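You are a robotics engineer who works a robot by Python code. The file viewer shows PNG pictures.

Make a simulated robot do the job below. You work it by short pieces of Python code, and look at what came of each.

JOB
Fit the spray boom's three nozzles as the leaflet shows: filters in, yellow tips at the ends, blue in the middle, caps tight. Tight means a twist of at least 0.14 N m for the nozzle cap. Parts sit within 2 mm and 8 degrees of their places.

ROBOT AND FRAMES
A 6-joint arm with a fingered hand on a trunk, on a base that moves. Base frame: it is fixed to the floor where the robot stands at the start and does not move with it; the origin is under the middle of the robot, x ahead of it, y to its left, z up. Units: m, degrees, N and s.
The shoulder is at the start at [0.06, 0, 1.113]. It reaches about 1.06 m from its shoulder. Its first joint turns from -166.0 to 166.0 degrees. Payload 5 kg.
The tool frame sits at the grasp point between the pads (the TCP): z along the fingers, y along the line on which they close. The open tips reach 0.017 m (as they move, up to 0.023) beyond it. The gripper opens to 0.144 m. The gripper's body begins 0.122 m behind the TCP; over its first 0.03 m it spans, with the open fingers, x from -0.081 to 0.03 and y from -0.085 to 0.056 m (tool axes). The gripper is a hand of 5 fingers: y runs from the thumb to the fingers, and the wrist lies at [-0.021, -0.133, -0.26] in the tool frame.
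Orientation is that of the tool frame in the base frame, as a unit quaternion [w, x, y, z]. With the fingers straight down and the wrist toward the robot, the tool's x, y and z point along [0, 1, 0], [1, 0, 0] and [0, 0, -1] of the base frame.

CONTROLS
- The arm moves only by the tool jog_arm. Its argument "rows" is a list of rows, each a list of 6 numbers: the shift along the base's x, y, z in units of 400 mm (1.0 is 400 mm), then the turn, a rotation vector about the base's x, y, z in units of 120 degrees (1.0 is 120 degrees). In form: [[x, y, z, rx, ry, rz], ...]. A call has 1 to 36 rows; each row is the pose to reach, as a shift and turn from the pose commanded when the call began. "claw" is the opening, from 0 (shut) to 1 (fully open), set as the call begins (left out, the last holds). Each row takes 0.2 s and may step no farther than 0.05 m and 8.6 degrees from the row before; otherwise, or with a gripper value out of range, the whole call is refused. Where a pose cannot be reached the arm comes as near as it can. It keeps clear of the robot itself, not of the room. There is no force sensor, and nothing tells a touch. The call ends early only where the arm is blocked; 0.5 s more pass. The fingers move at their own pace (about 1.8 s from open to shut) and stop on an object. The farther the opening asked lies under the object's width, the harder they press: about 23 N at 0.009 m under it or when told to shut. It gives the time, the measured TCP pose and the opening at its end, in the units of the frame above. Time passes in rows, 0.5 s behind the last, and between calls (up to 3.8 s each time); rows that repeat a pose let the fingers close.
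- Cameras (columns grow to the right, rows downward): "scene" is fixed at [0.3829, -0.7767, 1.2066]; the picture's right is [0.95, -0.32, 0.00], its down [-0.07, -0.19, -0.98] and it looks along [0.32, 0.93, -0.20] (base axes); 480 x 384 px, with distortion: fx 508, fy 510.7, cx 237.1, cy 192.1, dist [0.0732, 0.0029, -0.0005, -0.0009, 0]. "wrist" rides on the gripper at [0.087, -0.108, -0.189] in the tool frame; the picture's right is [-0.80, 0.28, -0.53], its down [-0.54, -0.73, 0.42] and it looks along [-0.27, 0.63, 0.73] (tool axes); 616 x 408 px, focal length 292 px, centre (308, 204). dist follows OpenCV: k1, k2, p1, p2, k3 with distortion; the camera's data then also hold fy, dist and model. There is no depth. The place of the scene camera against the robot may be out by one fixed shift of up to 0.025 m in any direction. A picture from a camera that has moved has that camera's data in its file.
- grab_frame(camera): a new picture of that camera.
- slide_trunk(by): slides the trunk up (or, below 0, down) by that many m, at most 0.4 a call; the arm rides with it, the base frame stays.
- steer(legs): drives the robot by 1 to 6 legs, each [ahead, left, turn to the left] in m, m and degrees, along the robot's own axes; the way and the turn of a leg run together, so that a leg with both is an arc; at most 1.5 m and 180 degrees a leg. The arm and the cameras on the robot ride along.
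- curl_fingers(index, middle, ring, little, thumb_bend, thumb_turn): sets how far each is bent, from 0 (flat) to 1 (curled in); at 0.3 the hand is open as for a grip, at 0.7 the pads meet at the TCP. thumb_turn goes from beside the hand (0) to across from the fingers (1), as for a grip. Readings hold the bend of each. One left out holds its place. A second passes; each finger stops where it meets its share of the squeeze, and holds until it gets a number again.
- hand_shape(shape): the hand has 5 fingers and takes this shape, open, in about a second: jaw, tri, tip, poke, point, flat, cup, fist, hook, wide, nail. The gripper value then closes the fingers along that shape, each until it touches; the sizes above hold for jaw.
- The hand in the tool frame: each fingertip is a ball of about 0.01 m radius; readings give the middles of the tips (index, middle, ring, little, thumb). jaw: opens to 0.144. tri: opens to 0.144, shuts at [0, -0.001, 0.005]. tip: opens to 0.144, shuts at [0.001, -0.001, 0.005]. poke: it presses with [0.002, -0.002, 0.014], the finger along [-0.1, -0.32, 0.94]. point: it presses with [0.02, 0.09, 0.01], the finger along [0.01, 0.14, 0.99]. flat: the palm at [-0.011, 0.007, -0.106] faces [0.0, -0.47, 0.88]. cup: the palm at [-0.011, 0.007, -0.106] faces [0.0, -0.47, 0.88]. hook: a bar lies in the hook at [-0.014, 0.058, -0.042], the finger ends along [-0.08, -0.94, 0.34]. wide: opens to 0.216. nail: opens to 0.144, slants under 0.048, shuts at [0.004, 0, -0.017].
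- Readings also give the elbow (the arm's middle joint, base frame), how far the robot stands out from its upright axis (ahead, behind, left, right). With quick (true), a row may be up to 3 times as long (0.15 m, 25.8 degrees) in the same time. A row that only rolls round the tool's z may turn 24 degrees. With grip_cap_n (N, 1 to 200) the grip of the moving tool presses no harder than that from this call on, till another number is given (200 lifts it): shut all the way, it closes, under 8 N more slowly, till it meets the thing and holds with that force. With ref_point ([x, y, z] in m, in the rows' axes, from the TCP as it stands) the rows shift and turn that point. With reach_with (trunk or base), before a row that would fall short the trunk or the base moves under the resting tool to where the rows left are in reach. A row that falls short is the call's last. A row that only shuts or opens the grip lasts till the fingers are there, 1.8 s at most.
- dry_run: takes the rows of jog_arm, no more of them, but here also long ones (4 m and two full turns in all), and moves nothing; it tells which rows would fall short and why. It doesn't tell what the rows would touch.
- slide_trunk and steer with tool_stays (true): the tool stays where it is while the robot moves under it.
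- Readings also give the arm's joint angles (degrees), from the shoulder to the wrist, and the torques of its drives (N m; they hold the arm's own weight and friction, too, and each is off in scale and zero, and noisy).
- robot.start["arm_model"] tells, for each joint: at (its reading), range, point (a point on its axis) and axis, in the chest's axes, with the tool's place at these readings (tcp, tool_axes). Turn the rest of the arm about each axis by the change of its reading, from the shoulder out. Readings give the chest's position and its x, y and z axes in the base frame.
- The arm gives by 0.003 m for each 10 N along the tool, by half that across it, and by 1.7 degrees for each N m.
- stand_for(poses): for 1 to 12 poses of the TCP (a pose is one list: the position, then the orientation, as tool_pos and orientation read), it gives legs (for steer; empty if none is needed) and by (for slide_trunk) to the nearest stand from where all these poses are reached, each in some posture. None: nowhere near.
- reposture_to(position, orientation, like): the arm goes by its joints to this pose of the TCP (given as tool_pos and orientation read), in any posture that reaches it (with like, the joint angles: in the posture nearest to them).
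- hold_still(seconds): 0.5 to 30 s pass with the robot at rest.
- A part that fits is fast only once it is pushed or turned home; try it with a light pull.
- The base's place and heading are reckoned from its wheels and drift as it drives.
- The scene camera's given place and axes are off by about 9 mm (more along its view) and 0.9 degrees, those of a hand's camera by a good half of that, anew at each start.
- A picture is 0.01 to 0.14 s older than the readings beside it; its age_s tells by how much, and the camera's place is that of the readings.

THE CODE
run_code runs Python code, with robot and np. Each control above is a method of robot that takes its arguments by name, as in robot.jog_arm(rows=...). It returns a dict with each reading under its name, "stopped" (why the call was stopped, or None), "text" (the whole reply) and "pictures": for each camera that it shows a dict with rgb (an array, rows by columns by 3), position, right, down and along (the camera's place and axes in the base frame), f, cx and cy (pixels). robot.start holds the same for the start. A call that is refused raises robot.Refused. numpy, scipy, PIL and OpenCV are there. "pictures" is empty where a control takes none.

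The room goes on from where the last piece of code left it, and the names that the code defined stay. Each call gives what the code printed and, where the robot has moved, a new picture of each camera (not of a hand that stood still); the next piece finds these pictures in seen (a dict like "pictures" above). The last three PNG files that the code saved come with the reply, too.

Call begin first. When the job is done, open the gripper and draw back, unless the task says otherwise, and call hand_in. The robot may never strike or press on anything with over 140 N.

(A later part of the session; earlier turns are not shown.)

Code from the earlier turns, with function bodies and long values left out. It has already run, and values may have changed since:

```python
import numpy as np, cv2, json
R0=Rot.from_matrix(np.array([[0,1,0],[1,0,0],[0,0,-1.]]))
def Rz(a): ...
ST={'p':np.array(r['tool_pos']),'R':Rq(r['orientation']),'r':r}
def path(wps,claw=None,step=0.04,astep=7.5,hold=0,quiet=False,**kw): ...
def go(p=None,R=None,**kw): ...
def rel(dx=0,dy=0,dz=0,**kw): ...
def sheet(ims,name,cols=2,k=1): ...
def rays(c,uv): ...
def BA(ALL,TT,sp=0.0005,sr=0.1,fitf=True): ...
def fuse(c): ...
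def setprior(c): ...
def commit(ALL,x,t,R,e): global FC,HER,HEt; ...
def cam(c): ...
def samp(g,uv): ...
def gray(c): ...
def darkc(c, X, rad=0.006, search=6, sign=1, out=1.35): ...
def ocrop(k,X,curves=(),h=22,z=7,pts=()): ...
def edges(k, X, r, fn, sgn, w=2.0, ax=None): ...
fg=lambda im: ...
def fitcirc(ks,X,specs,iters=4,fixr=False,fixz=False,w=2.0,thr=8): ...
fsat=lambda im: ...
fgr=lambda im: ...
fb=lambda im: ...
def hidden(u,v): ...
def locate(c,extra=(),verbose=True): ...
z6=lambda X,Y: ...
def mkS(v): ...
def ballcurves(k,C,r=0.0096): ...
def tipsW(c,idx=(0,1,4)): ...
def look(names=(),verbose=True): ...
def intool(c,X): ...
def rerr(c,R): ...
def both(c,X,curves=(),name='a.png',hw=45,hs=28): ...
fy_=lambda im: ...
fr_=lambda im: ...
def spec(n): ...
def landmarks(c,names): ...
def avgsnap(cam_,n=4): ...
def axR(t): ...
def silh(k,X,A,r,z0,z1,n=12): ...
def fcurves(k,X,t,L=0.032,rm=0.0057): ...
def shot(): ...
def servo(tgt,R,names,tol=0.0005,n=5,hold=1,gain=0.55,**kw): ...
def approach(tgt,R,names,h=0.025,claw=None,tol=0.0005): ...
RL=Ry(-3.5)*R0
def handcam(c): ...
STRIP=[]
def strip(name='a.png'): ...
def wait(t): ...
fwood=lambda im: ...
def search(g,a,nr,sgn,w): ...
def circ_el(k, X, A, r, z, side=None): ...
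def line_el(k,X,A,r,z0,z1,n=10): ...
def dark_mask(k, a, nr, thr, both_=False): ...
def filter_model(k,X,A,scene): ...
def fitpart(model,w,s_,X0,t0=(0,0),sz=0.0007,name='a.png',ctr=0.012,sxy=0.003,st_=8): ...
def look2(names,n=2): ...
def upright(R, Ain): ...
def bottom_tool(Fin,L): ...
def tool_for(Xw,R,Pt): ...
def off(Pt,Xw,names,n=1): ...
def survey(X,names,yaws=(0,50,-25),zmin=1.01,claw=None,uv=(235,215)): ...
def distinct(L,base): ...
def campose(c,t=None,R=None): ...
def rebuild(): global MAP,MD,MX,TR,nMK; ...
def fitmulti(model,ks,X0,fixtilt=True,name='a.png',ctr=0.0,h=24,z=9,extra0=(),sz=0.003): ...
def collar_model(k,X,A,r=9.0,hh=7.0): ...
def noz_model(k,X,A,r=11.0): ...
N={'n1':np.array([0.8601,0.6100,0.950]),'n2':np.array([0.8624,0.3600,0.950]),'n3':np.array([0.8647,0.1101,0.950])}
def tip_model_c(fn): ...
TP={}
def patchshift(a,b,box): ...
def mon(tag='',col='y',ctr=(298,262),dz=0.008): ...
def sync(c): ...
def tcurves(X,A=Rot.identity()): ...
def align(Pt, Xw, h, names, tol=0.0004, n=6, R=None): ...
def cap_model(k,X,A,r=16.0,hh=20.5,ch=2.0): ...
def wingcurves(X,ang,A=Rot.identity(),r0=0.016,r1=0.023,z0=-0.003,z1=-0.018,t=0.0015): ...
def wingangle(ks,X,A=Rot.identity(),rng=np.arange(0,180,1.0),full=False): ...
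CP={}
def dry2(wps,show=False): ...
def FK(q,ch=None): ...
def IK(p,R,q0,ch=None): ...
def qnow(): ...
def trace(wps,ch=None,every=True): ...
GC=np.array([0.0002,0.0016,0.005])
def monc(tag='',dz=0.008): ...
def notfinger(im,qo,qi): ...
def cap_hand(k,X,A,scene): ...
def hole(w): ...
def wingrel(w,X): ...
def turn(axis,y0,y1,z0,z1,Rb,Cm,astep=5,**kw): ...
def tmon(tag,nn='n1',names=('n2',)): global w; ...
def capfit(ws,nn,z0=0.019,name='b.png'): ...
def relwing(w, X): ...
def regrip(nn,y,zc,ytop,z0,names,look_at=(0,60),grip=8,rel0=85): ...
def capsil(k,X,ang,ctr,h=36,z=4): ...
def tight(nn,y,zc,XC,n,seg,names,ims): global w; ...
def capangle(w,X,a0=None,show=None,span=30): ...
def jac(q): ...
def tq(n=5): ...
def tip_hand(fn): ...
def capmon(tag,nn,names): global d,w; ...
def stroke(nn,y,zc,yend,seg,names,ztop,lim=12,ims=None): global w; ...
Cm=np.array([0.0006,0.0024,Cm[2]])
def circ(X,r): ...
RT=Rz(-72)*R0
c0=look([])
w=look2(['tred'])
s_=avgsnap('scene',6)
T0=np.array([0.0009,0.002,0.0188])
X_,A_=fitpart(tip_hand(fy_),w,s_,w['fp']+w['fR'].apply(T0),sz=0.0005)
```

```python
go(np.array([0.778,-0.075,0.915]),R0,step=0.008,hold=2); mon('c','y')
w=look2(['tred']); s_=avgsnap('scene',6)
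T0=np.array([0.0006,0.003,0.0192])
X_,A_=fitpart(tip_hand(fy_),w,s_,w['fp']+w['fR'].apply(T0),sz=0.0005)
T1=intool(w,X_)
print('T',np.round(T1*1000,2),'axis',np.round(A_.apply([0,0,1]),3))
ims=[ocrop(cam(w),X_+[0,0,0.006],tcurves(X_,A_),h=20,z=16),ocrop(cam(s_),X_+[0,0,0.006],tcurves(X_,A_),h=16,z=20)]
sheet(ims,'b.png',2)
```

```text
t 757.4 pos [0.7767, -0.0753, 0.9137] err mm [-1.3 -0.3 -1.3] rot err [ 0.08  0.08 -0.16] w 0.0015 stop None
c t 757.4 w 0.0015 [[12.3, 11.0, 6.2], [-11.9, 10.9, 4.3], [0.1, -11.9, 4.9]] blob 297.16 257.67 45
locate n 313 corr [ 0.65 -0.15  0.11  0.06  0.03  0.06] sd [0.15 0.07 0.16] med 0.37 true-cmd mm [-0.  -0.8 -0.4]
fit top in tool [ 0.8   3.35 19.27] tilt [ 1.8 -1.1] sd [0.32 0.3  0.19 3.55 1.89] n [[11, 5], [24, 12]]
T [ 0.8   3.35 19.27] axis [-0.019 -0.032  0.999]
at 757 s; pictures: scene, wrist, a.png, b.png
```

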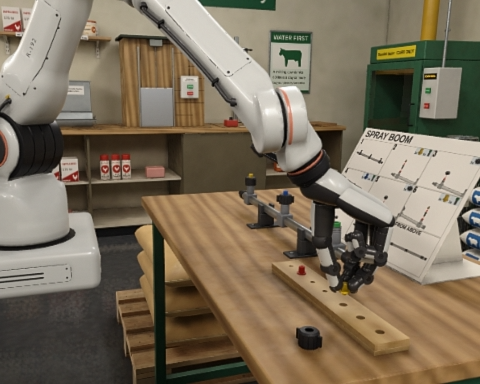

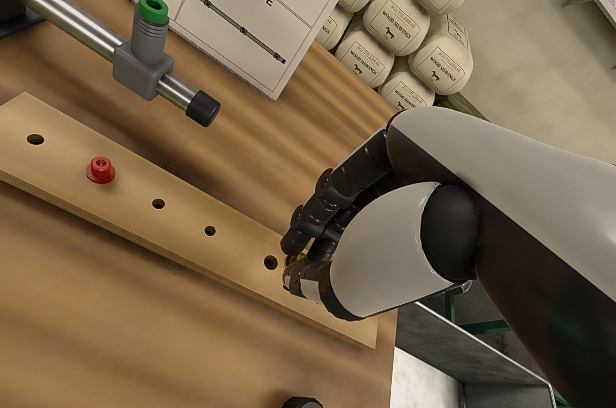

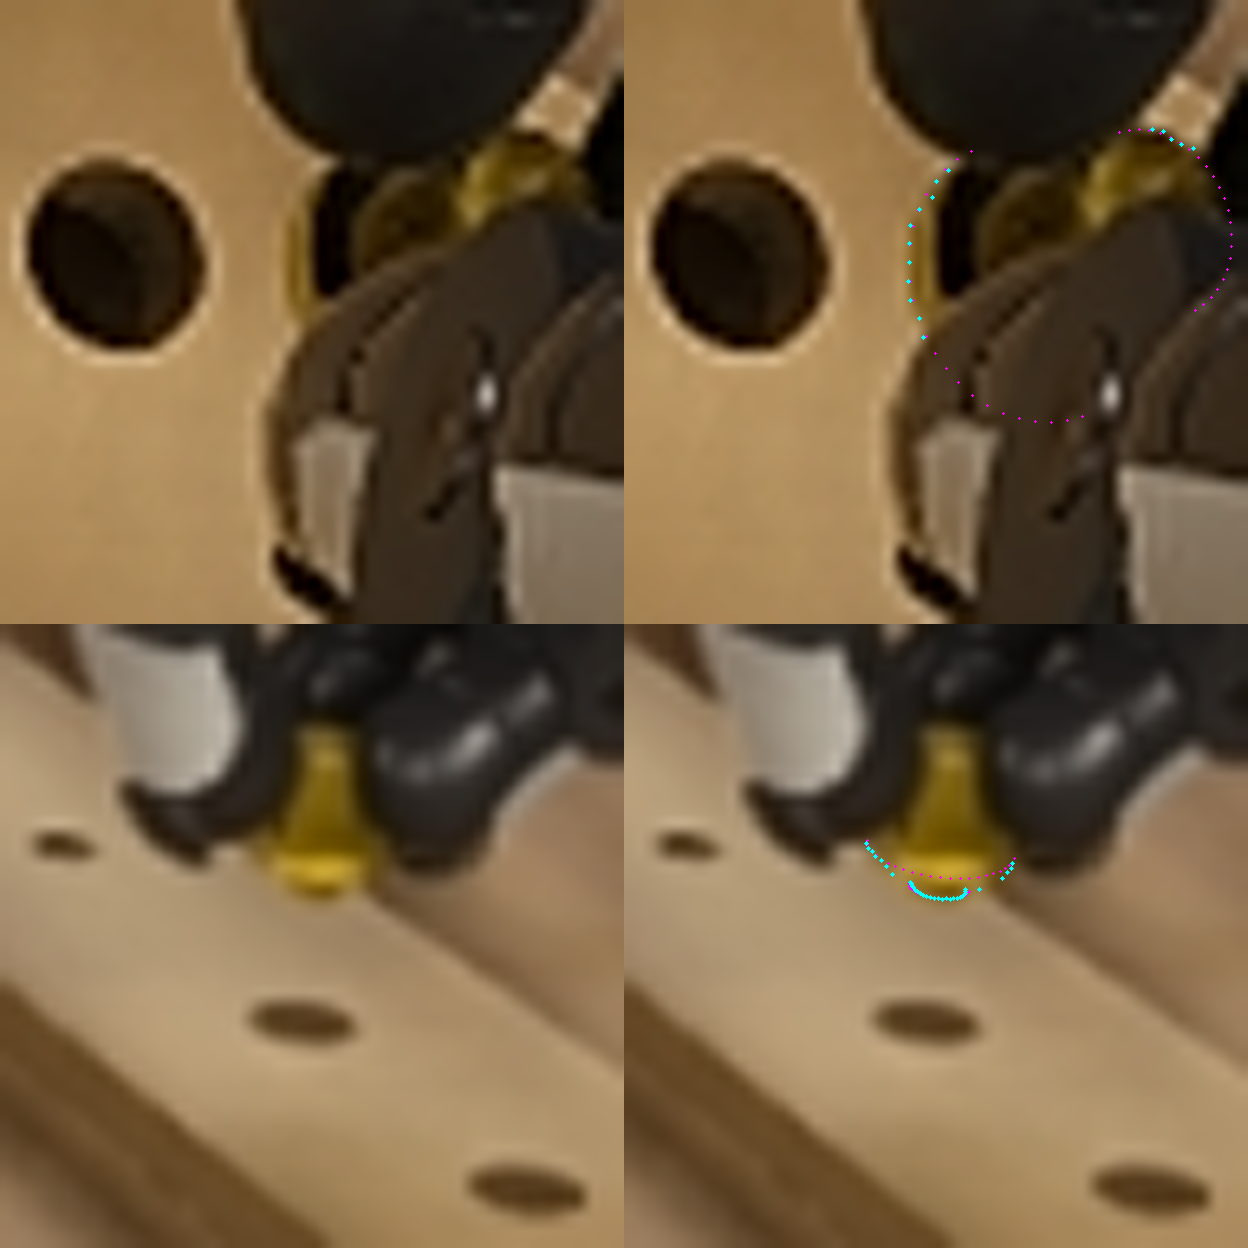

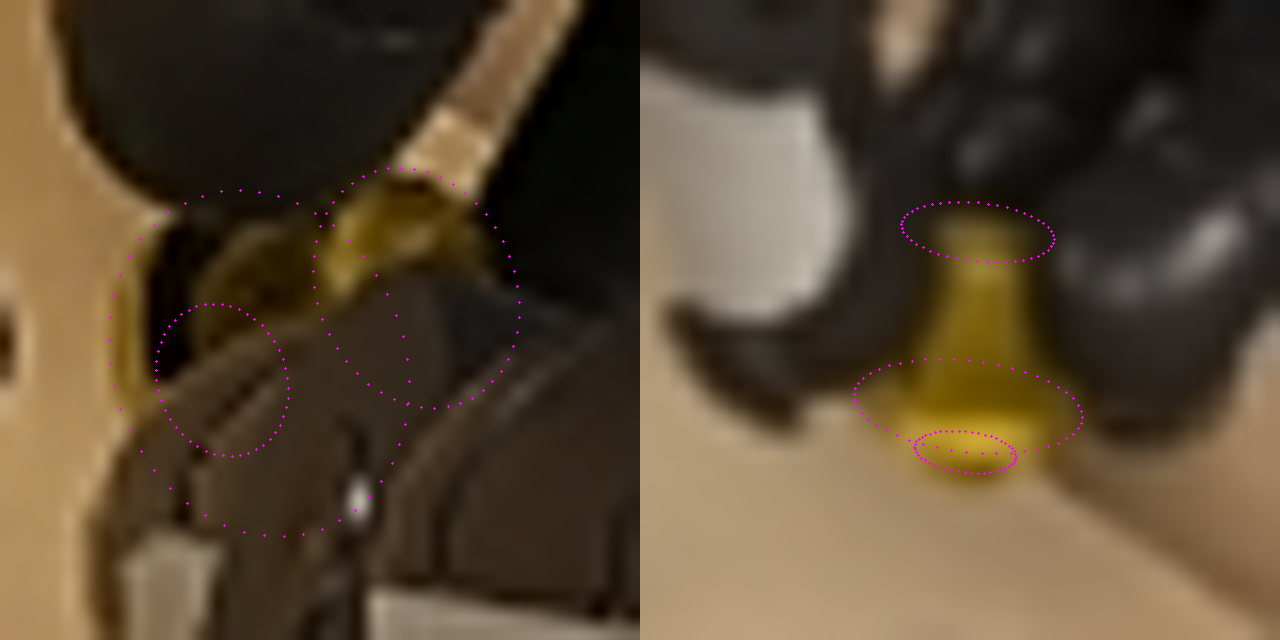

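```python
T=np.array([0.0007,0.0032,0.0192])
AX=np.r_[N['n3'][:2]+[0.0001,0.0001],0.9575]
ph=tool_for(AX+[0,0,0.016],R0,T)
go(np.array([0.786,-0.04,0.997]),R0,step=0.012)
go(np.r_[ph[:2],0.999],step=0.014,hold=1); mon('over','y')
go(ph,step=0.004,hold=1)
nm=['tred']
align(T,AX,0.009,nm)
w=look2(nm); s_=avgsnap('scene',6)
Xt=w['fp']+w['fR'].apply(T)
cur=list(tcurves(Xt))+[circ(AX,0.009),circ(AX,0.005)]
print(np.round((Xt-AX)*1000,2))
ims=[ocrop(cam(w),AX+[0,0,0.008],cur,h=26,z=12),ocrop(cam(s_),AX+[0,0,0.008],cur,h=16,z=20),ocrop(cam(w),AX+[0,0,0.008],(),h=26,z=12),ocrop(cam(s_),AX+[0,0,0.008],(),h=16,z=20)]
sheet(ims,'a.png',2)
```

```text
t 759.4 pos [0.7845, -0.0408, 0.9975] err mm [-1.5 -0.8  0.5] rot err [-0.08 -0.08 -0.16] w 0.0015 stop None
t 762.2 pos [0.8607, 0.11, 0.9995] err mm [-0.9  0.5  0.5] rot err [-0.08  0.08 -0.16] w 0.0015 stop None
over t 762.2 w 0.0015 [[12.3, 11.0, 6.2], [-11.9, 10.9, 4.3], [0.1, -11.9, 4.9]] blob 295.65 258.3 84
t 763.1 pos [0.8603, 0.1085, 0.9934] err mm [-1.3 -1.   0.7] rot err [ 0.    0.   -0.16] w 0.0015 stop None
  off [-1.3 -0.4  7.2]
  off [-0.1 -1.   0.4]
  off [1.4 0.4 1. ]
  off [ 0.1  0.2 -0. ]
locate n 199 corr [ 0.08  0.6  -0.02 -0.01 -0.04  0.07] sd [0.08 0.07 0.12] med 0.18 true-cmd mm [ 0.1 -0.4 -0.1]
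[0.13 0.27 9.05]
at 765 s; pictures: scene, wrist, a.png
```

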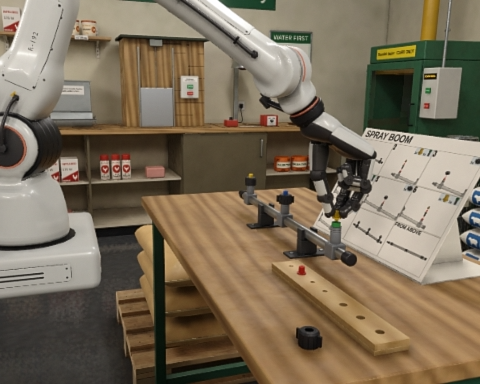

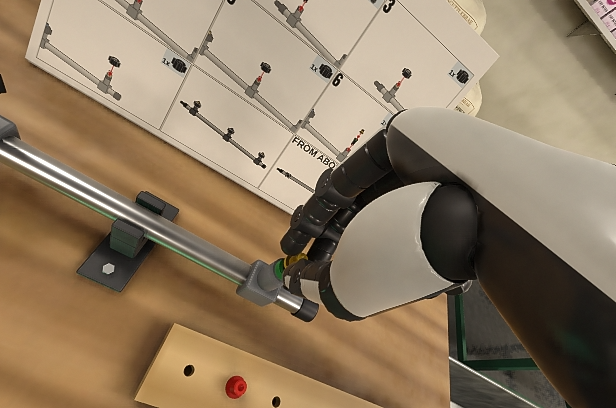

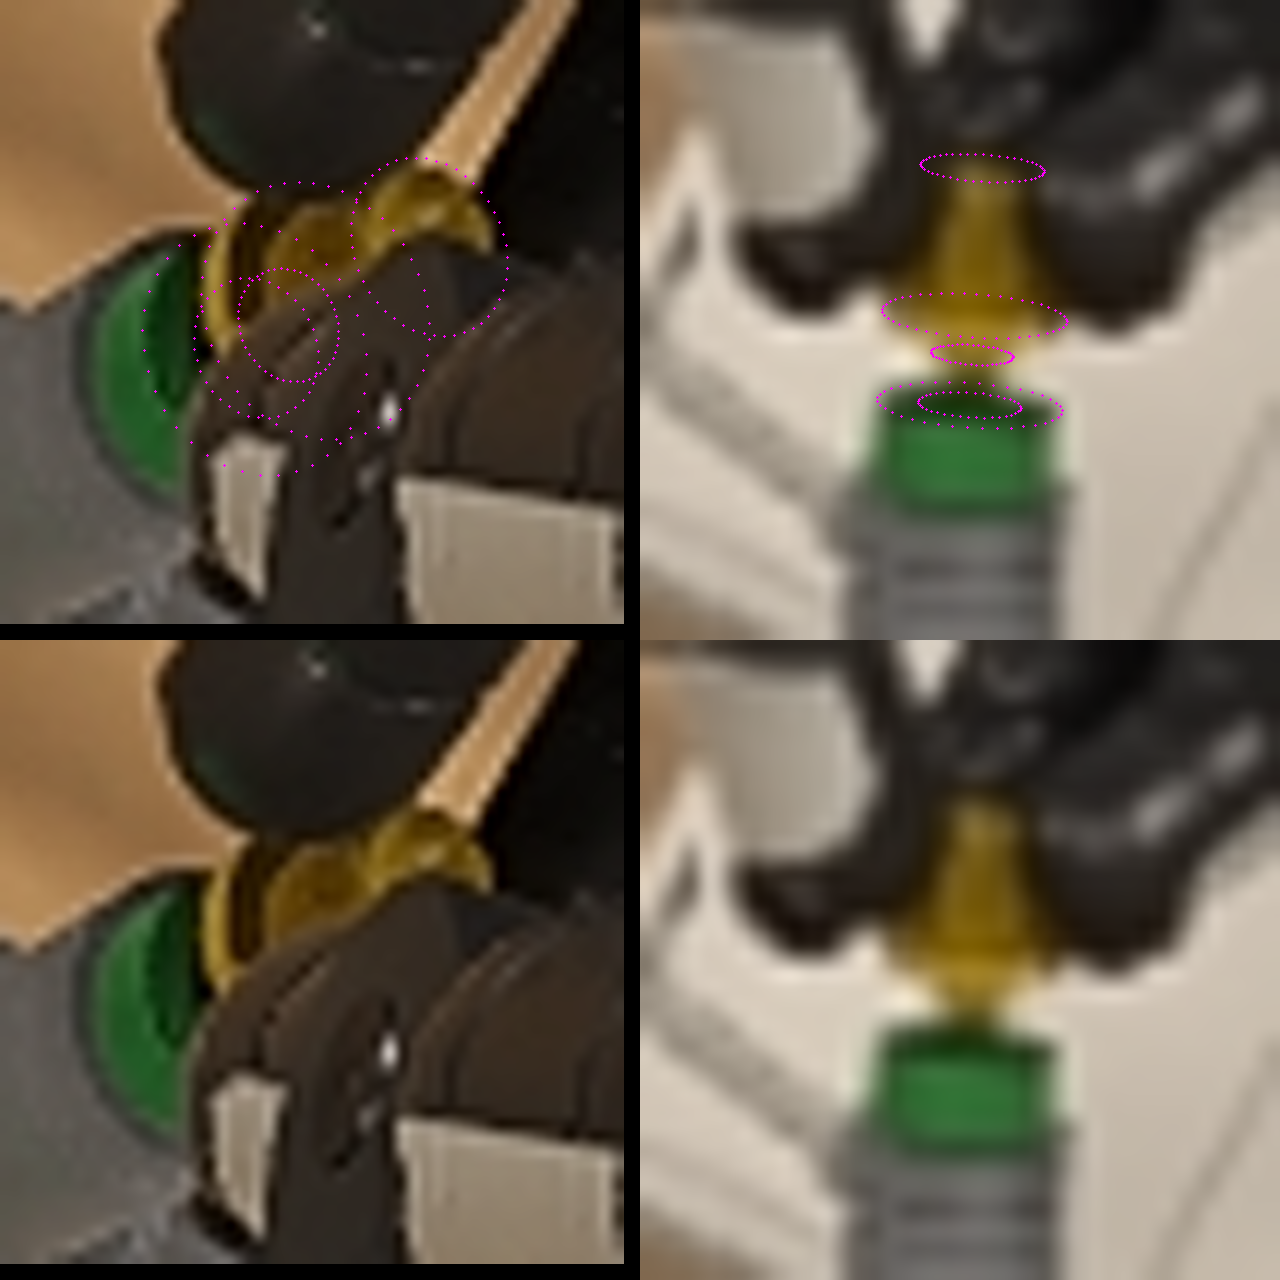

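```python
STRIP.clear()
for dz in (-0.002,-0.002,-0.002,-0.0015,-0.0012):
    rel(0,0,dz); mon('d','y',dz=0.015); off(T,AX,nm)
strip()
```

```text
t 765.7 pos [0.8604, 0.1122, 0.9833] err mm [-1.2  2.1 -0.5] rot err [ 0.16 -0.   -0.16] w 0.0015 stop None
d t 765.7 w 0.0015 [[12.3, 11.0, 6.2], [-11.9, 10.9, 4.3], [0.1, -11.9, 4.9]] blob 296.58 257.92 74
  off [0.1 0.9 7. ]
t 766.2 pos [0.8627, 0.1103, 0.9814] err mm [ 1.1  0.2 -0.4] rot err [ 0.    0.   -0.16] w 0.0015 stop None
d t 766.2 w 0.0015 [[12.3, 11.0, 6.2], [-11.9, 10.9, 4.3], [0.1, -11.9, 4.9]] blob 296.42 257.97 71
  off [-0.1  0.3  5.2]
t 766.6 pos [0.8619, 0.1095, 0.9801] err mm [ 0.3 -0.6  0.3] rot err [ 0.    0.   -0.16] w 0.0015 stop None
d t 766.6 w 0.0015 [[12.3, 11.0, 6.2], [-11.9, 10.9, 4.3], [0.1, -11.9, 4.9]] blob 295.91 257.89 74
  off [-0.4  0.6  4.2]
t 767.2 pos [0.8622, 0.1103, 0.9791] err mm [0.6 0.2 0.8] rot err [ 0.    0.   -0.16] w 0.0015 stop None
d t 767.2 w 0.0015 [[12.3, 11.0, 6.2], [-11.9, 10.9, 4.3], [0.1, -11.9, 4.9]] blob 295.49 258.56 75
  off [ 0.4 -0.5  2.1]
t 767.5 pos [0.8613, 0.1101, 0.9773] err mm [-0.3 -0.   0.2] rot err [ 0.    0.   -0.16] w 0.0015 stop None
d t 767.5 w 0.0015 [[12.3, 11.0, 6.2], [-11.9, 10.9, 4.3], [0.1, -11.9, 4.9]] blob 295.74 258.1 68
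  off [ 0.5 -0.3  1.3]
at 768 s; pictures: scene, wrist, a.png
```

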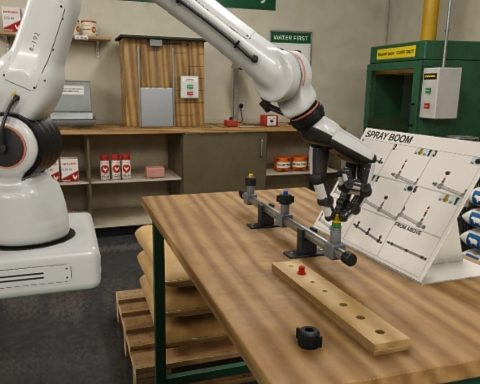

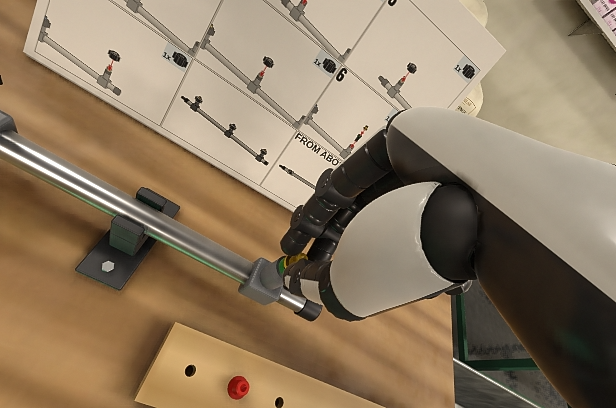

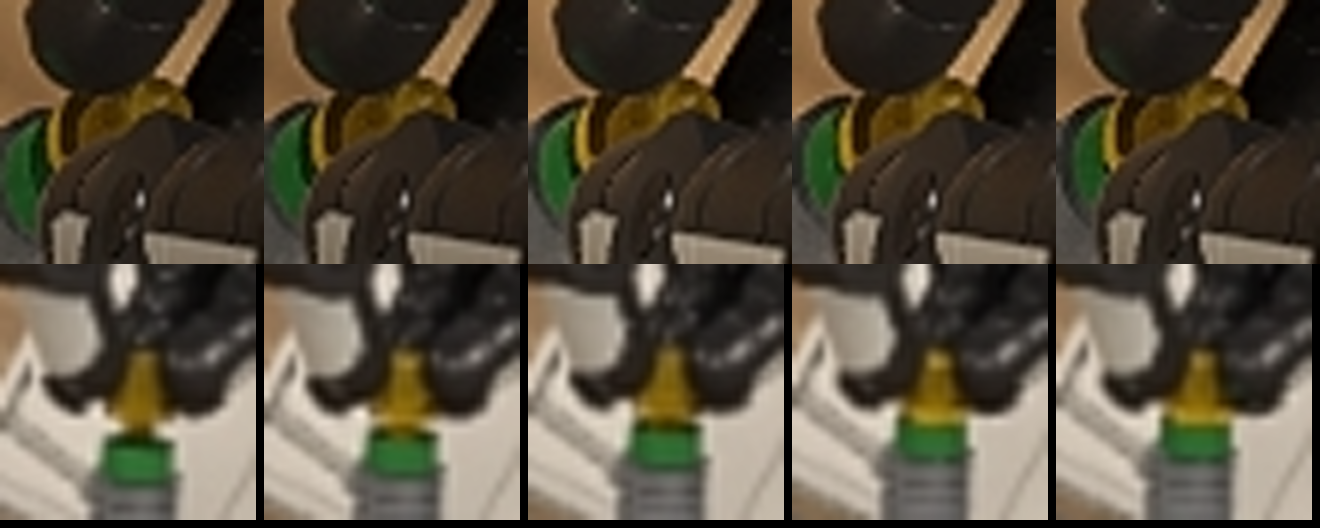

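```python
rel(-0.0002,0.0001,-0.001); mon('d','y',dz=0.015); off(T,AX,nm)
go(claw=0.2,hold=4); mon('open','y',dz=0.015)
strip('b.png')
go(ST['p']+[0,0,0.045],step=0.007)
ws=survey(AX+[0,0,0.005],['tred'],yaws=(0,45,75),zmin=1.015)
r=fitmulti(tip_model_c(fy_),[cam(w) for w in ws],AX)
print('flange over rim mm',np.round((r[0]-N['n3'])*1000,2))
```

```text
t 768.1 pos [0.862, 0.1103, 0.9773] err mm [0.6 0.1 1.2] rot err [ 0.    0.   -0.16] w 0.0015 stop None
d t 768.1 w 0.0015 [[12.3, 11.0, 6.2], [-11.9, 10.9, 4.3], [0.1, -11.9, 4.9]] blob 295.63 258.14 78
  off [-0.3  0.5  0.5]
t 770.3 pos [0.862, 0.1103, 0.9768] err mm [0.6 0.1 0.7] rot err [ 0.    0.   -0.16] w 0.0271 stop None
open t 770.3 w 0.0271 [[13.6, 23.4, 5.9], [-12.4, 24.4, 5.5], [-1.7, -26.5, 5.2]] blob 295.99 261.76 425
t 772.2 pos [0.8609, 0.1099, 1.0223] err mm [-0.5 -0.3  1.2] rot err [ 0.    0.   -0.16] w 0.0271 stop None
locate n 380 corr [-1.07  0.05  0.35 -0.01 -0.    0.02] sd [0.08 0.06 0.1 ] med 0.19 true-cmd mm [-2.2  0.7 -0.1]
locate n 201 corr [-0.25 -0.63 -0.41 -0.01 -0.03 -0.  ] sd [0.11 0.09 0.18] med 0.21 true-cmd mm [-0.4 -0.3 -1.1]
locate n 110 corr [ 0.23 -0.24 -0.3  -0.11 -0.08  0.07] sd [0.13 0.1  0.15] med 0.23 true-cmd mm [ 0.  -1.2 -0.1]
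multi [0.8647 0.1103 0.9561] rest [-0. -0.] sd [0.15 0.1  0.27 0.01 0.01] n [47, 43, 37]
flange over rim mm [0.03 0.2  6.05]
at 776 s; pictures: scene, wrist, b.png, a.png
```

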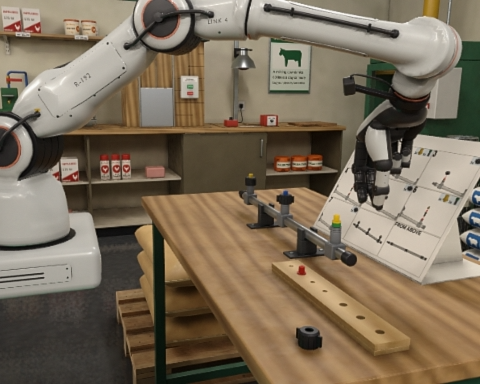

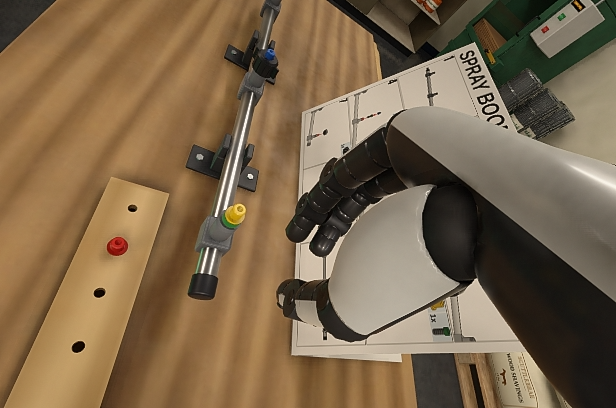

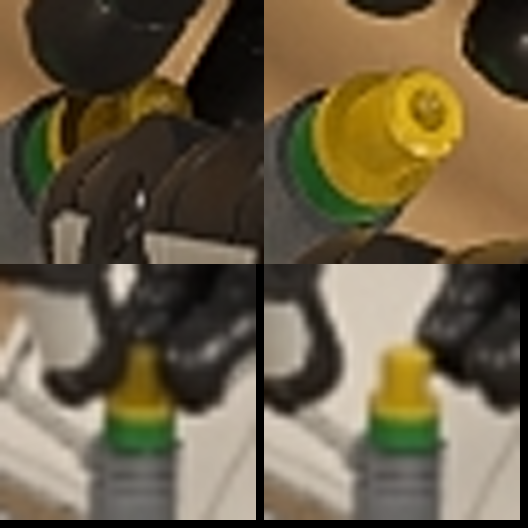

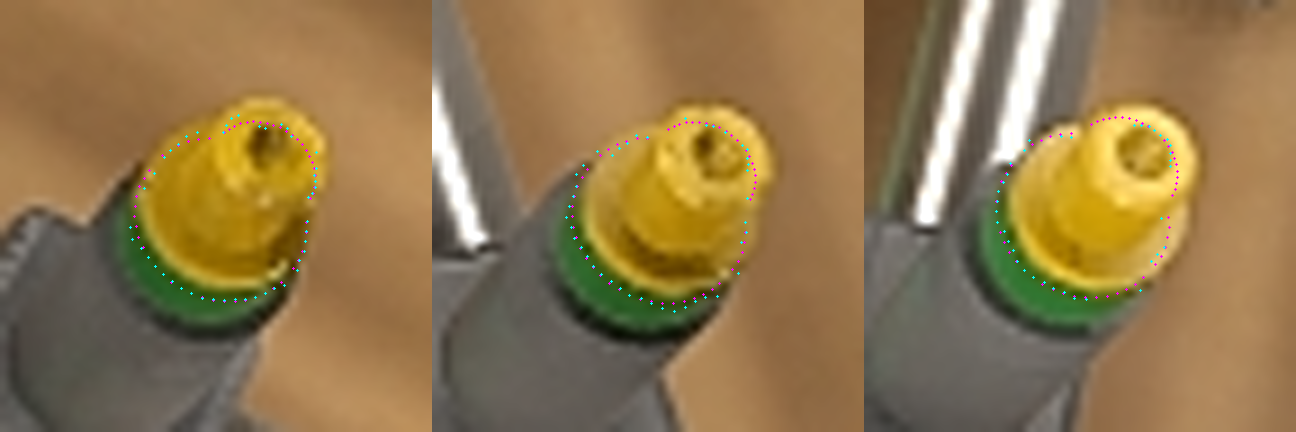

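```python
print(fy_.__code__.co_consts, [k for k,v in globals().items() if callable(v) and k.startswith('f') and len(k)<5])
Xe=np.r_[N['n3'][:2],0.9575]
s_=avgsnap('scene',6)
ims=[ocrop(cam(w),Xe+[0,0,0.005],tcurves(Xe),h=22,z=10) for w in ws]+[ocrop(cam(s_),Xe+[0,0,0.005],tcurves(Xe),h=11,z=20)]
sheet(ims,'b.png',2)
r=fitmulti(tip_model_c(fy_),[cam(w) for w in ws],Xe+[0,0,0.002])
print('flange over rim mm',np.round((r[0]-N['n3'])*1000,2))
```

```text
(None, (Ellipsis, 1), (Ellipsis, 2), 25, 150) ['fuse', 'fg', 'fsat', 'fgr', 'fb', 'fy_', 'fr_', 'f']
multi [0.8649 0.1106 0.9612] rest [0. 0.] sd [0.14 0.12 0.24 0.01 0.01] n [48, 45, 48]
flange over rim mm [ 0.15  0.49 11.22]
at 776 s; pictures: b.png, a.png
```

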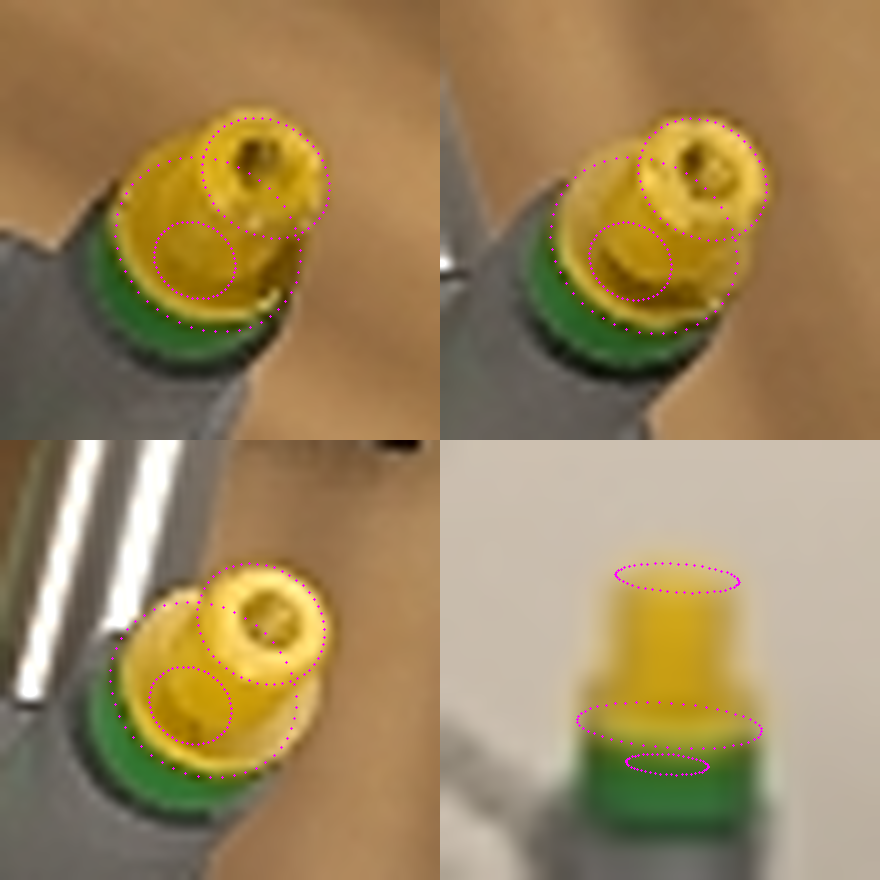

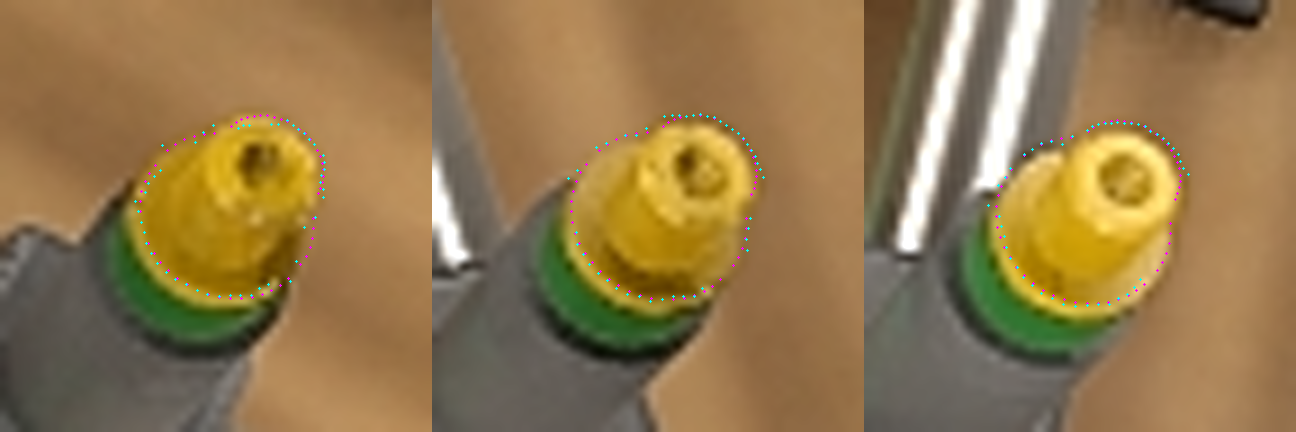

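```python
fyy=lambda I: np.clip((I[...,0].astype(float)+I[...,1])/2-I[...,2],0,255)
for fn,nm_ in ((fsat,'fsat'),(fyy,'fyy')):
    for dz in (0,0.002):
        try:
            r=fitmulti(tip_model_c(fn),[cam(w) for w in ws],Xe+[0,0,dz],name='a.png' if nm_=='fsat' else 'b.png')
            print(nm_,dz,'flange over rim mm',np.round((r[0]-N['n3'])*1000,2))
        except Exception as e: print(nm_,e)
```

```text
multi [0.8654 0.1106 0.9584] rest [-0.  0.] sd [0.13 0.09 0.24 0.01 0.01] n [58, 59, 52]
fsat 0 flange over rim mm [0.69 0.5  8.35]
multi [0.8654 0.1106 0.9584] rest [-0.  0.] sd [0.13 0.09 0.24 0.01 0.01] n [58, 59, 52]
fsat 0.002 flange over rim mm [0.7  0.5  8.39]
multi [0.8654 0.1106 0.9584] rest [-0.  0.] sd [0.13 0.09 0.23 0.01 0.01] n [58, 59, 57]
fyy 0 flange over rim mm [0.73 0.53 8.44]
multi [0.8654 0.1106 0.9585] rest [-0.  0.] sd [0.13 0.09 0.23 0.01 0.01] n [58, 58, 57]
fyy 0.002 flange over rim mm [0.7  0.53 8.47]
at 776 s; pictures: a.png, b.png
```

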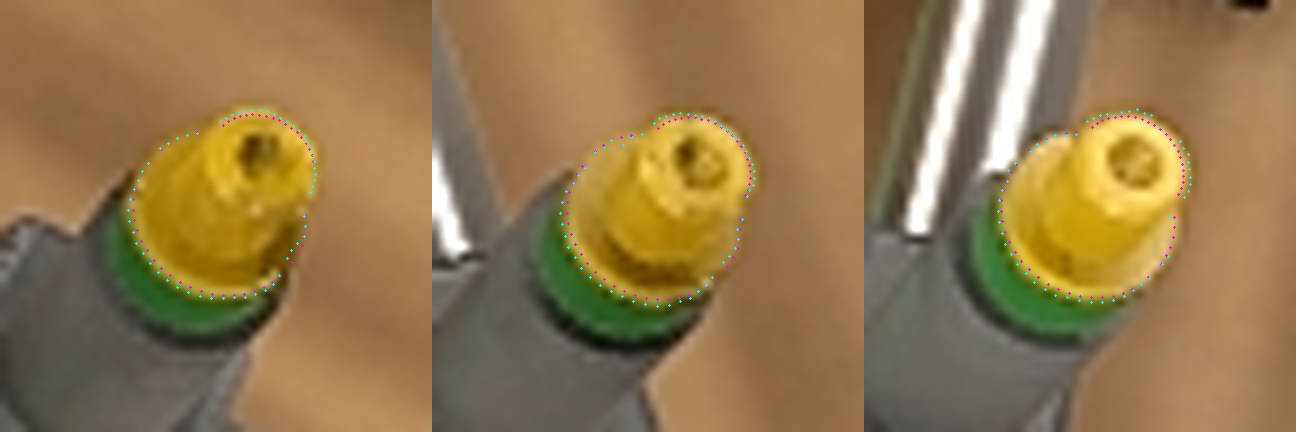

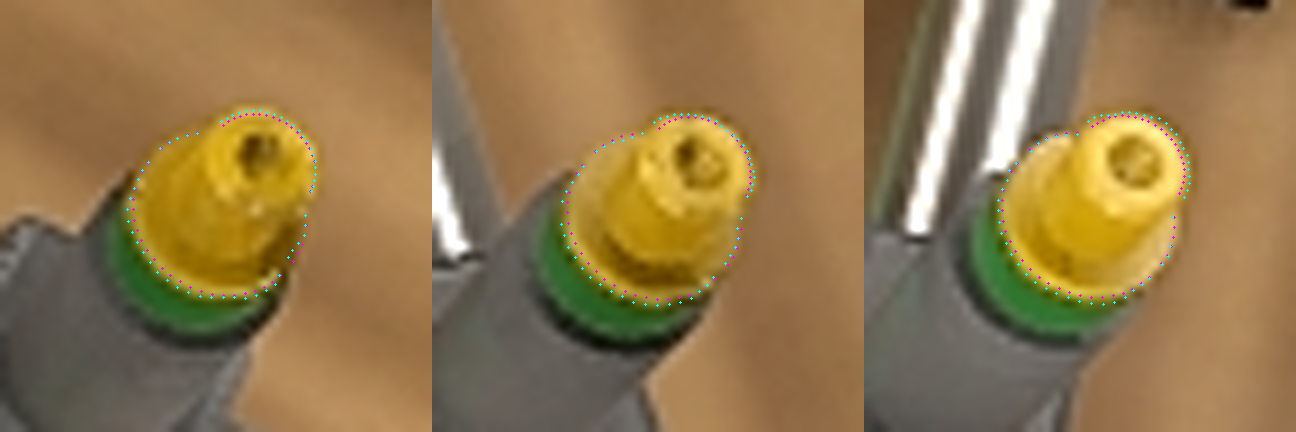

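```python
wq=[(tool_for(np.r_[N['n3'][:2],0.9600],Rz(yy)*RL,Cm),Rz(yy)*RL) for yy in range(92,-101,-12)]
trace([(wq[0][0]+[0,0,0.05],wq[0][1])]+wq)
print(dry2([(wq[0][0]+[0,0,0.05],wq[0][1])]+wq))
```

```text
[0.865 0.107 1.016] yaw 92 [  26.   43.   63.   -4.  116. -160.] res 0.0 min j6 112 wrist [ 0.89 -0.04  1.27]
[0.865 0.107 0.966] yaw 92 [  26.   46.   66.   -0.  110. -160.] res 0.0 min j6 110 wrist [ 0.89 -0.04  1.22]
[0.865 0.107 0.966] yaw 80 [  28.   41.   74.    9.   98. -149.] res 0.0 min j6 98 wrist [ 0.86 -0.04  1.22]
[0.864 0.107 0.966] yaw 68 [  29.   36.   82.   17.   86. -139.] res 0.0 min j6 86 wrist [ 0.83 -0.04  1.22]
[0.864 0.107 0.966] yaw 56 [  29.   31.   90.   25.   75. -129.] res 0.0 min j6 75 wrist [ 0.8  -0.03  1.22]
[0.863 0.108 0.966] yaw 44 [  29.   26.   97.   33.   64. -119.] res 0.0 min j6 64 wrist [ 0.77 -0.01  1.22]
[0.863 0.108 0.966] yaw 32 [  28.   22.  104.   39.   52. -109.] res 0.0 min j6 52 wrist [0.75 0.01 1.22]
[0.862 0.109 0.966] yaw 20 [ 26.  18. 109.  45.  40. -98.] res 0.0 min j6 40 wrist [0.73 0.04 1.22]
[0.862 0.109 0.966] yaw 8 [ 24.  15. 114.  47.  28. -84.] res 0.0 min j6 28 wrist [0.72 0.07 1.22]
[0.862 0.11  0.966] yaw -4 [ 20.  13. 117.  40.  17. -60.] res 0.0 min j6 17 wrist [0.71 0.1  1.22]
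[0.862 0.11  0.966] yaw -16 [ 16.  11. 119.  -2.  11.  -3.] res 0.0 min j6 11 wrist [0.71 0.13 1.22]
[0.862 0.111 0.966] yaw -28 [ 12.  11. 119. -49.  17.  52.] res 0.0 min j6 17 wrist [0.72 0.16 1.22]
[0.862 0.111 0.966] yaw -40 [  8.  13. 117. -63.  28.  71.] res 0.0 min j6 28 wrist [0.73 0.19 1.22]
[0.863 0.112 0.966] yaw -52 [  5.  15. 114. -67.  41.  80.] res 0.0 min j6 41 wrist [0.75 0.22 1.22]
[0.863 0.112 0.966] yaw -64 [  2.  18. 109. -68.  53.  85.] res 0.0 min j6 53 wrist [0.78 0.24 1.22]
[0.863 0.113 0.966] yaw -76 [  1.  22. 104. -68.  64.  89.] res 0.0 min j6 64 wrist [0.81 0.25 1.22]
[0.864 0.113 0.966] yaw -88 [ -0.  26.  97. -67.  76.  91.] res 0.0 min j6 76 wrist [0.84 0.26 1.22]
[0.865 0.113 0.966] yaw -100 [ -0.  31.  90. -67.  87.  93.] res 0.0 min j6 87 wrist [0.87 0.26 1.22]
every row is in reach
at 776 s; pictures: scene, wrist
```

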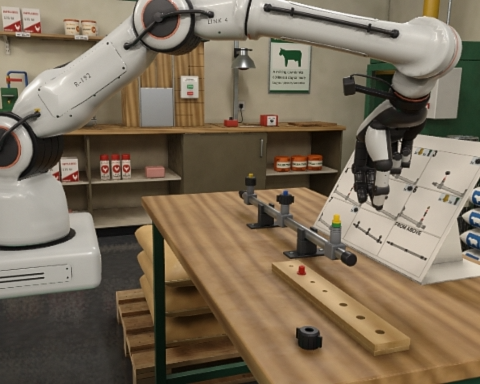

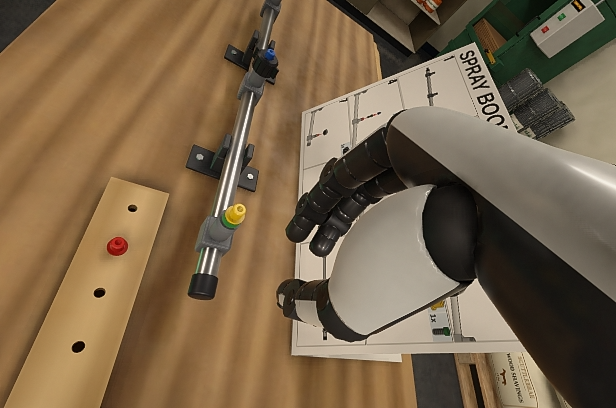

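```python
go(np.array([0.76,0.0,1.03]),Rz(30)*R0,step=0.03,claw=0.27)
w=look([]); print(np.round((w['fp']-ST['p'])*1000,1))
ws=survey(CP['capA'],[],yaws=(35,0),zmin=0.96)
N['capA']=np.r_[CP['capA'][:2],0.85]
r=capfit(ws,'capA',z0=0.0229)
del N['capA']
print(r,CP['capA'])
```

```text
t 777.9 pos [0.7594, -0.0001, 1.0299] err mm [-0.6 -0.1 -0.1] rot err [ 0.08 -0.31 -0.41] w 0.0355 stop None
locate n 236 corr [-0.23 -0.07  0.47  0.09 -0.17 -0.02] sd [0.15 0.12 0.2 ] med 0.21 true-cmd mm [-0.8 -0.8  0.6]
[-0.8 -0.8  0.6]
locate n 210 corr [ 1.05 -0.83  0.58  0.09  0.01 -0.01] sd [0.31 0.26 0.27] med 0.39 true-cmd mm [ 1.9 -0.6  1. ]
locate n 216 corr [ 0.17  0.3   0.11 -0.01  0.04 -0.03] sd [0.43 0.29 0.36] med 0.36 true-cmd mm [-0.1  0.7  0.5]
multi [ 0.6886 -0.1398  0.8705] rest [0. 0.] sd [0.29 0.1  0.49 0.01 0.01] n [44, 51]
cap top over nozzle [ 1.44  0.61 20.52] wings 124.0
(array([ 0.68855022, -0.13983892,  0.87052436]), np.float64(124.0)) [ 0.68711296 -0.1404536   0.87275614]
at 782 s; pictures: scene, wrist, b.png
```

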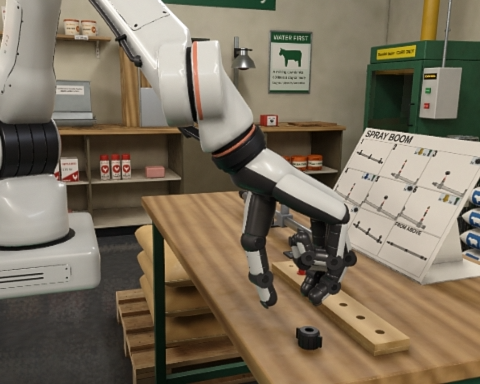

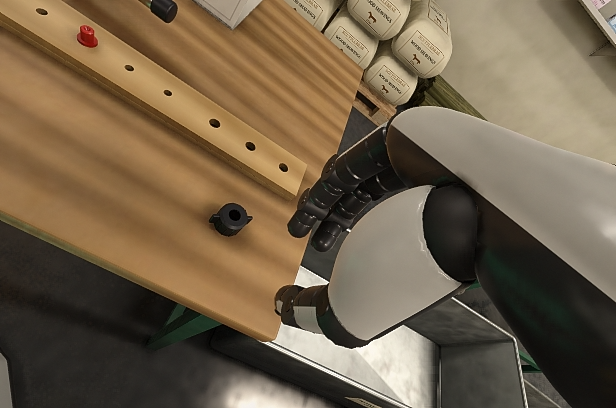

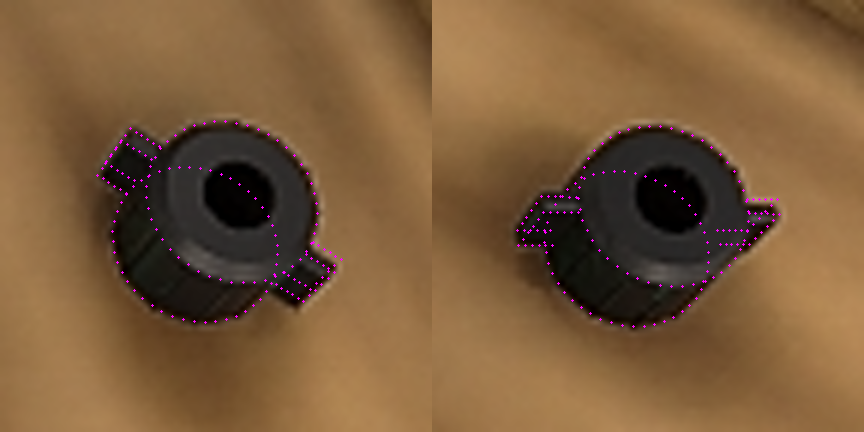

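```python
CAP=np.array([0.6874,-0.1401,0.8729])
yaw=35.0
RC=Rz(yaw)*RL
tgt=np.r_[CAP[:2],0.8657]-RC.apply(GC)
go(np.r_[tgt[:2],0.94],RC,claw=0.31,step=0.025,hold=1)
r=approach(tgt,RC,[],h=0.03)
w=look2([]); s_=avgsnap('scene')
print('cap top in tool',np.round(intool(w,CAP)*1000,2),'tips',np.round(w['tips'][[0,1,4]]*1000,1))
both(w,CAP-[0,0,0.01],[circ(CAP,0.0157),circ(CAP,0.006),circ(CAP-[0,0,0.0229],0.0157)])
```

```text
t 783.8 pos [0.6856, -0.1395, 0.9406] err mm [-0.4  1.9  0.6] rot err [ 0.    0.27 -0.07] w 0.0421 stop None
  pre [ 0.6 -0.3  4.9]
  err [-0.2 -0.6 -0.2] [ 0.21 -0.15 -0.17]
  err [ 0.2 -0.1 -0.2] [ 0.12 -0.17 -0.13]
locate n 190 corr [ 0.55 -0.04 -0.01  0.01 -0.02 -0.  ] sd [0.33 0.22 0.2 ] med 0.25 true-cmd mm [ 0.3 -0.7 -0. ]
cap top in tool [ 0.29  1.99 -2.23] tips [[ 12.6  32.5   6.1]
 [-11.1  32.9   4.8]
 [  0.  -34.2   5. ]]
at 787 s; pictures: scene, wrist, a.png
```

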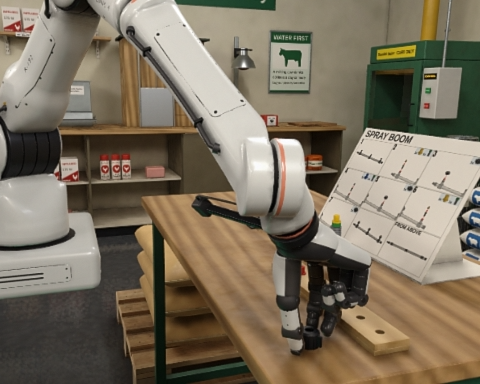

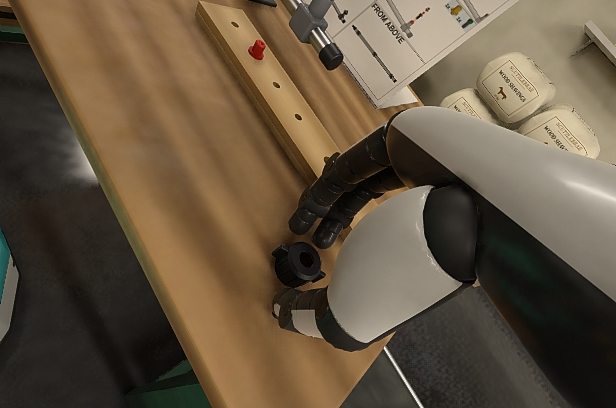

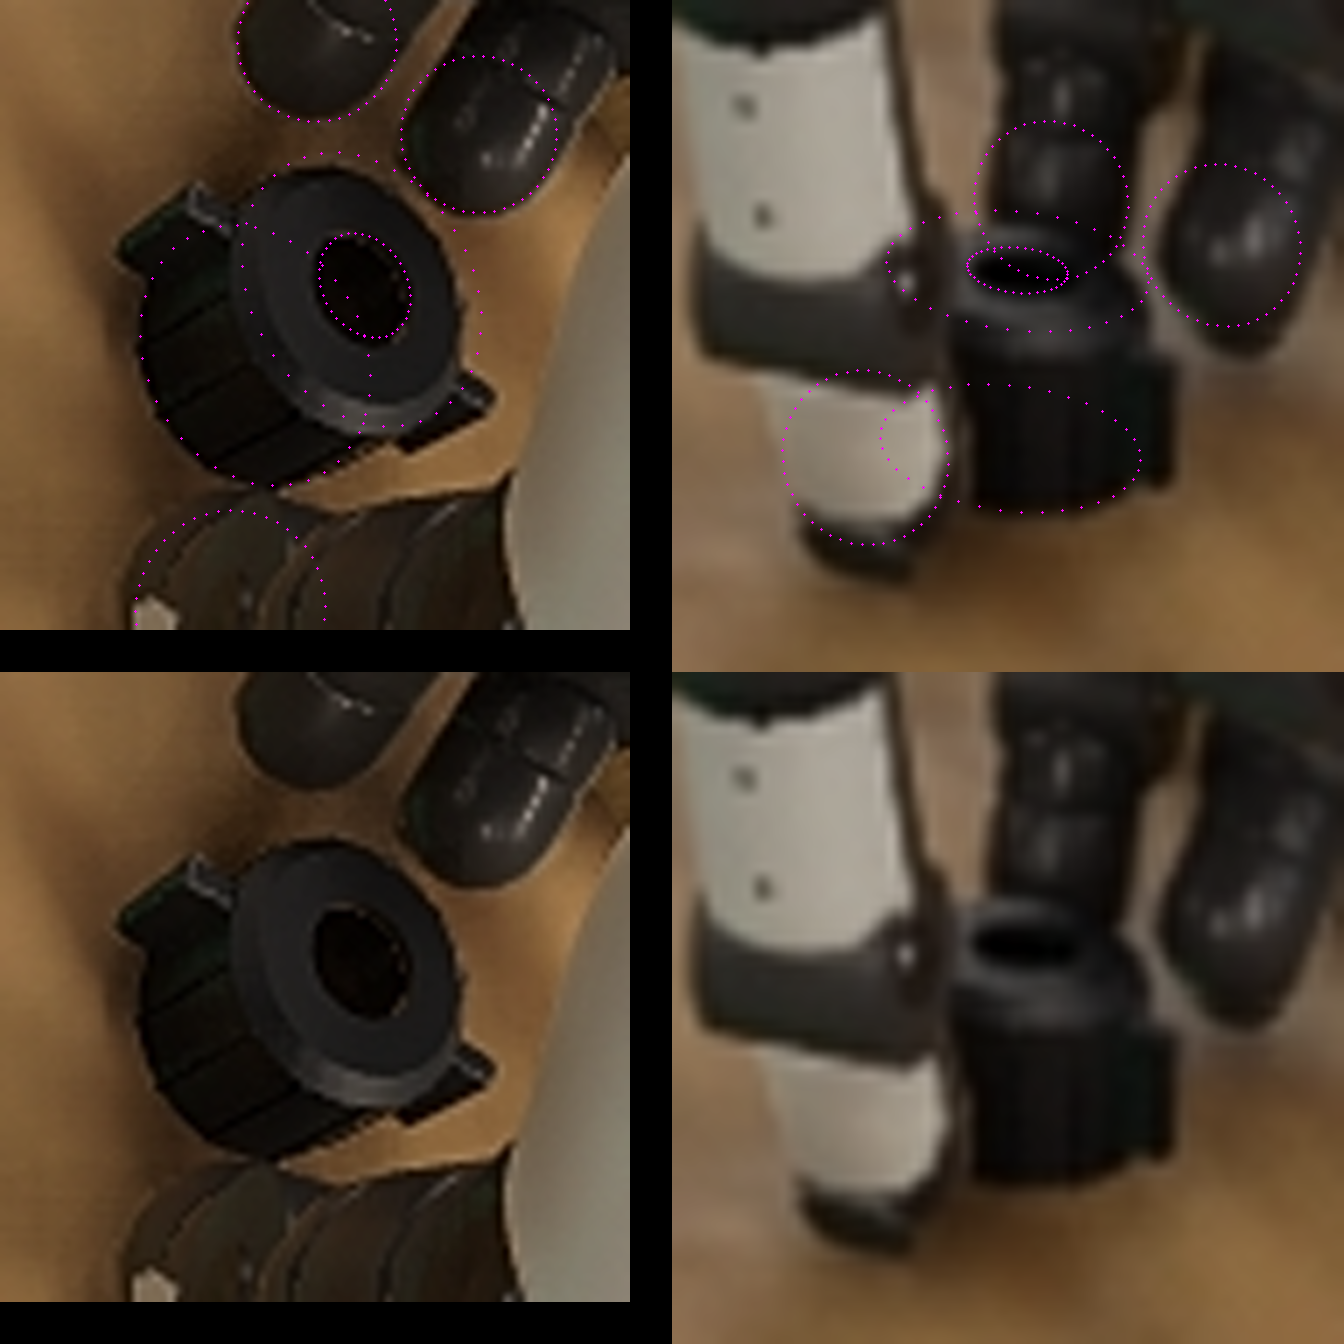

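```python
STRIP.clear()
monc('open')
go(claw=0.22,hold=2,quiet=True); monc('0.22')
go(claw=0,grip_cap_n=4,hold=5); monc('closed')
c0=look([])
Ct0=intool(c0,CAP); print('Ct0',np.round(Ct0*1000,2))
rel(0,0,0.004); monc('up')
go(ST['p']+[0,0,0.03],step=0.006,hold=2); monc('up')
strip('b.png')
w=look2([]); s_=avgsnap('scene',6)
X_,A_=fitpart(cap_hand,w,None,w['fp']+w['fR'].apply(Ct0),sz=0.0003,ctr=0.008)
Ct=intool(w,X_); CAt=w['fR'].inv()*A_
print('Ct',np.round(Ct*1000,2),'axis',np.round(A_.apply([0,0,1]),3))
```

```text
open t 786.5 w 0.0422 [[12.6, 32.5, 6.1], [-11.1, 32.9, 4.8], [0.0, -34.2, 5.0]]
0.22 t 787.5 w 0.0334 [[12.2, 26.1, 6.1], [-12.8, 26.0, 5.0], [0.1, -27.1, 3.8]]
t 789.6 pos [0.6855, -0.1414, 0.8707] err mm [-0.3 -0.7  0.2] rot err [ 0.45  0.08 -0.25] w 0.0212 stop None
closed t 789.6 w 0.0212 [[13.0, 18.5, 5.7], [-12.1, 19.2, 5.5], [-0.6, -23.8, 3.7]]
locate n 198 corr [ 0.67 -0.27 -0.06  0.04 -0.03  0.04] sd [0.32 0.21 0.2 ] med 0.27 true-cmd mm [ 0.4 -0.9 -0. ]
Ct0 [ 0.6   2.   -2.24]
t 790.3 pos [0.6861, -0.1403, 0.8753] err mm [0.3 0.4 0.8] rot err [ 0.3   0.03 -0.25] w 0.0223 stop None
up t 790.3 w 0.0223 [[12.5, 19.4, 6.3], [-12.1, 19.2, 5.5], [-0.6, -23.8, 3.7]]
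t 791.7 pos [0.6851, -0.1403, 0.904] err mm [-0.7  0.4 -0.5] rot err [ 0.45  0.08 -0.25] w 0.0225 stop None
up t 791.7 w 0.0225 [[12.5, 19.4, 6.3], [-12.1, 19.2, 5.5], [-0.6, -23.8, 3.7]]
locate n 194 corr [ 0.6  -0.05  0.6   0.   -0.07  0.05] sd [0.31 0.21 0.21] med 0.23 true-cmd mm [-0.2  0.1  0.2]
fit top in tool [-0.09  0.94 -2.32] tilt [ 0.7 -0.4] sd [0.26 0.12 0.29 1.16 0.88] n [[43, 6, 9, 1]]
Ct [-0.09  0.94 -2.32] axis [-0.007 -0.012  1.   ]
at 792 s; pictures: scene, wrist, b.png, a.png
```

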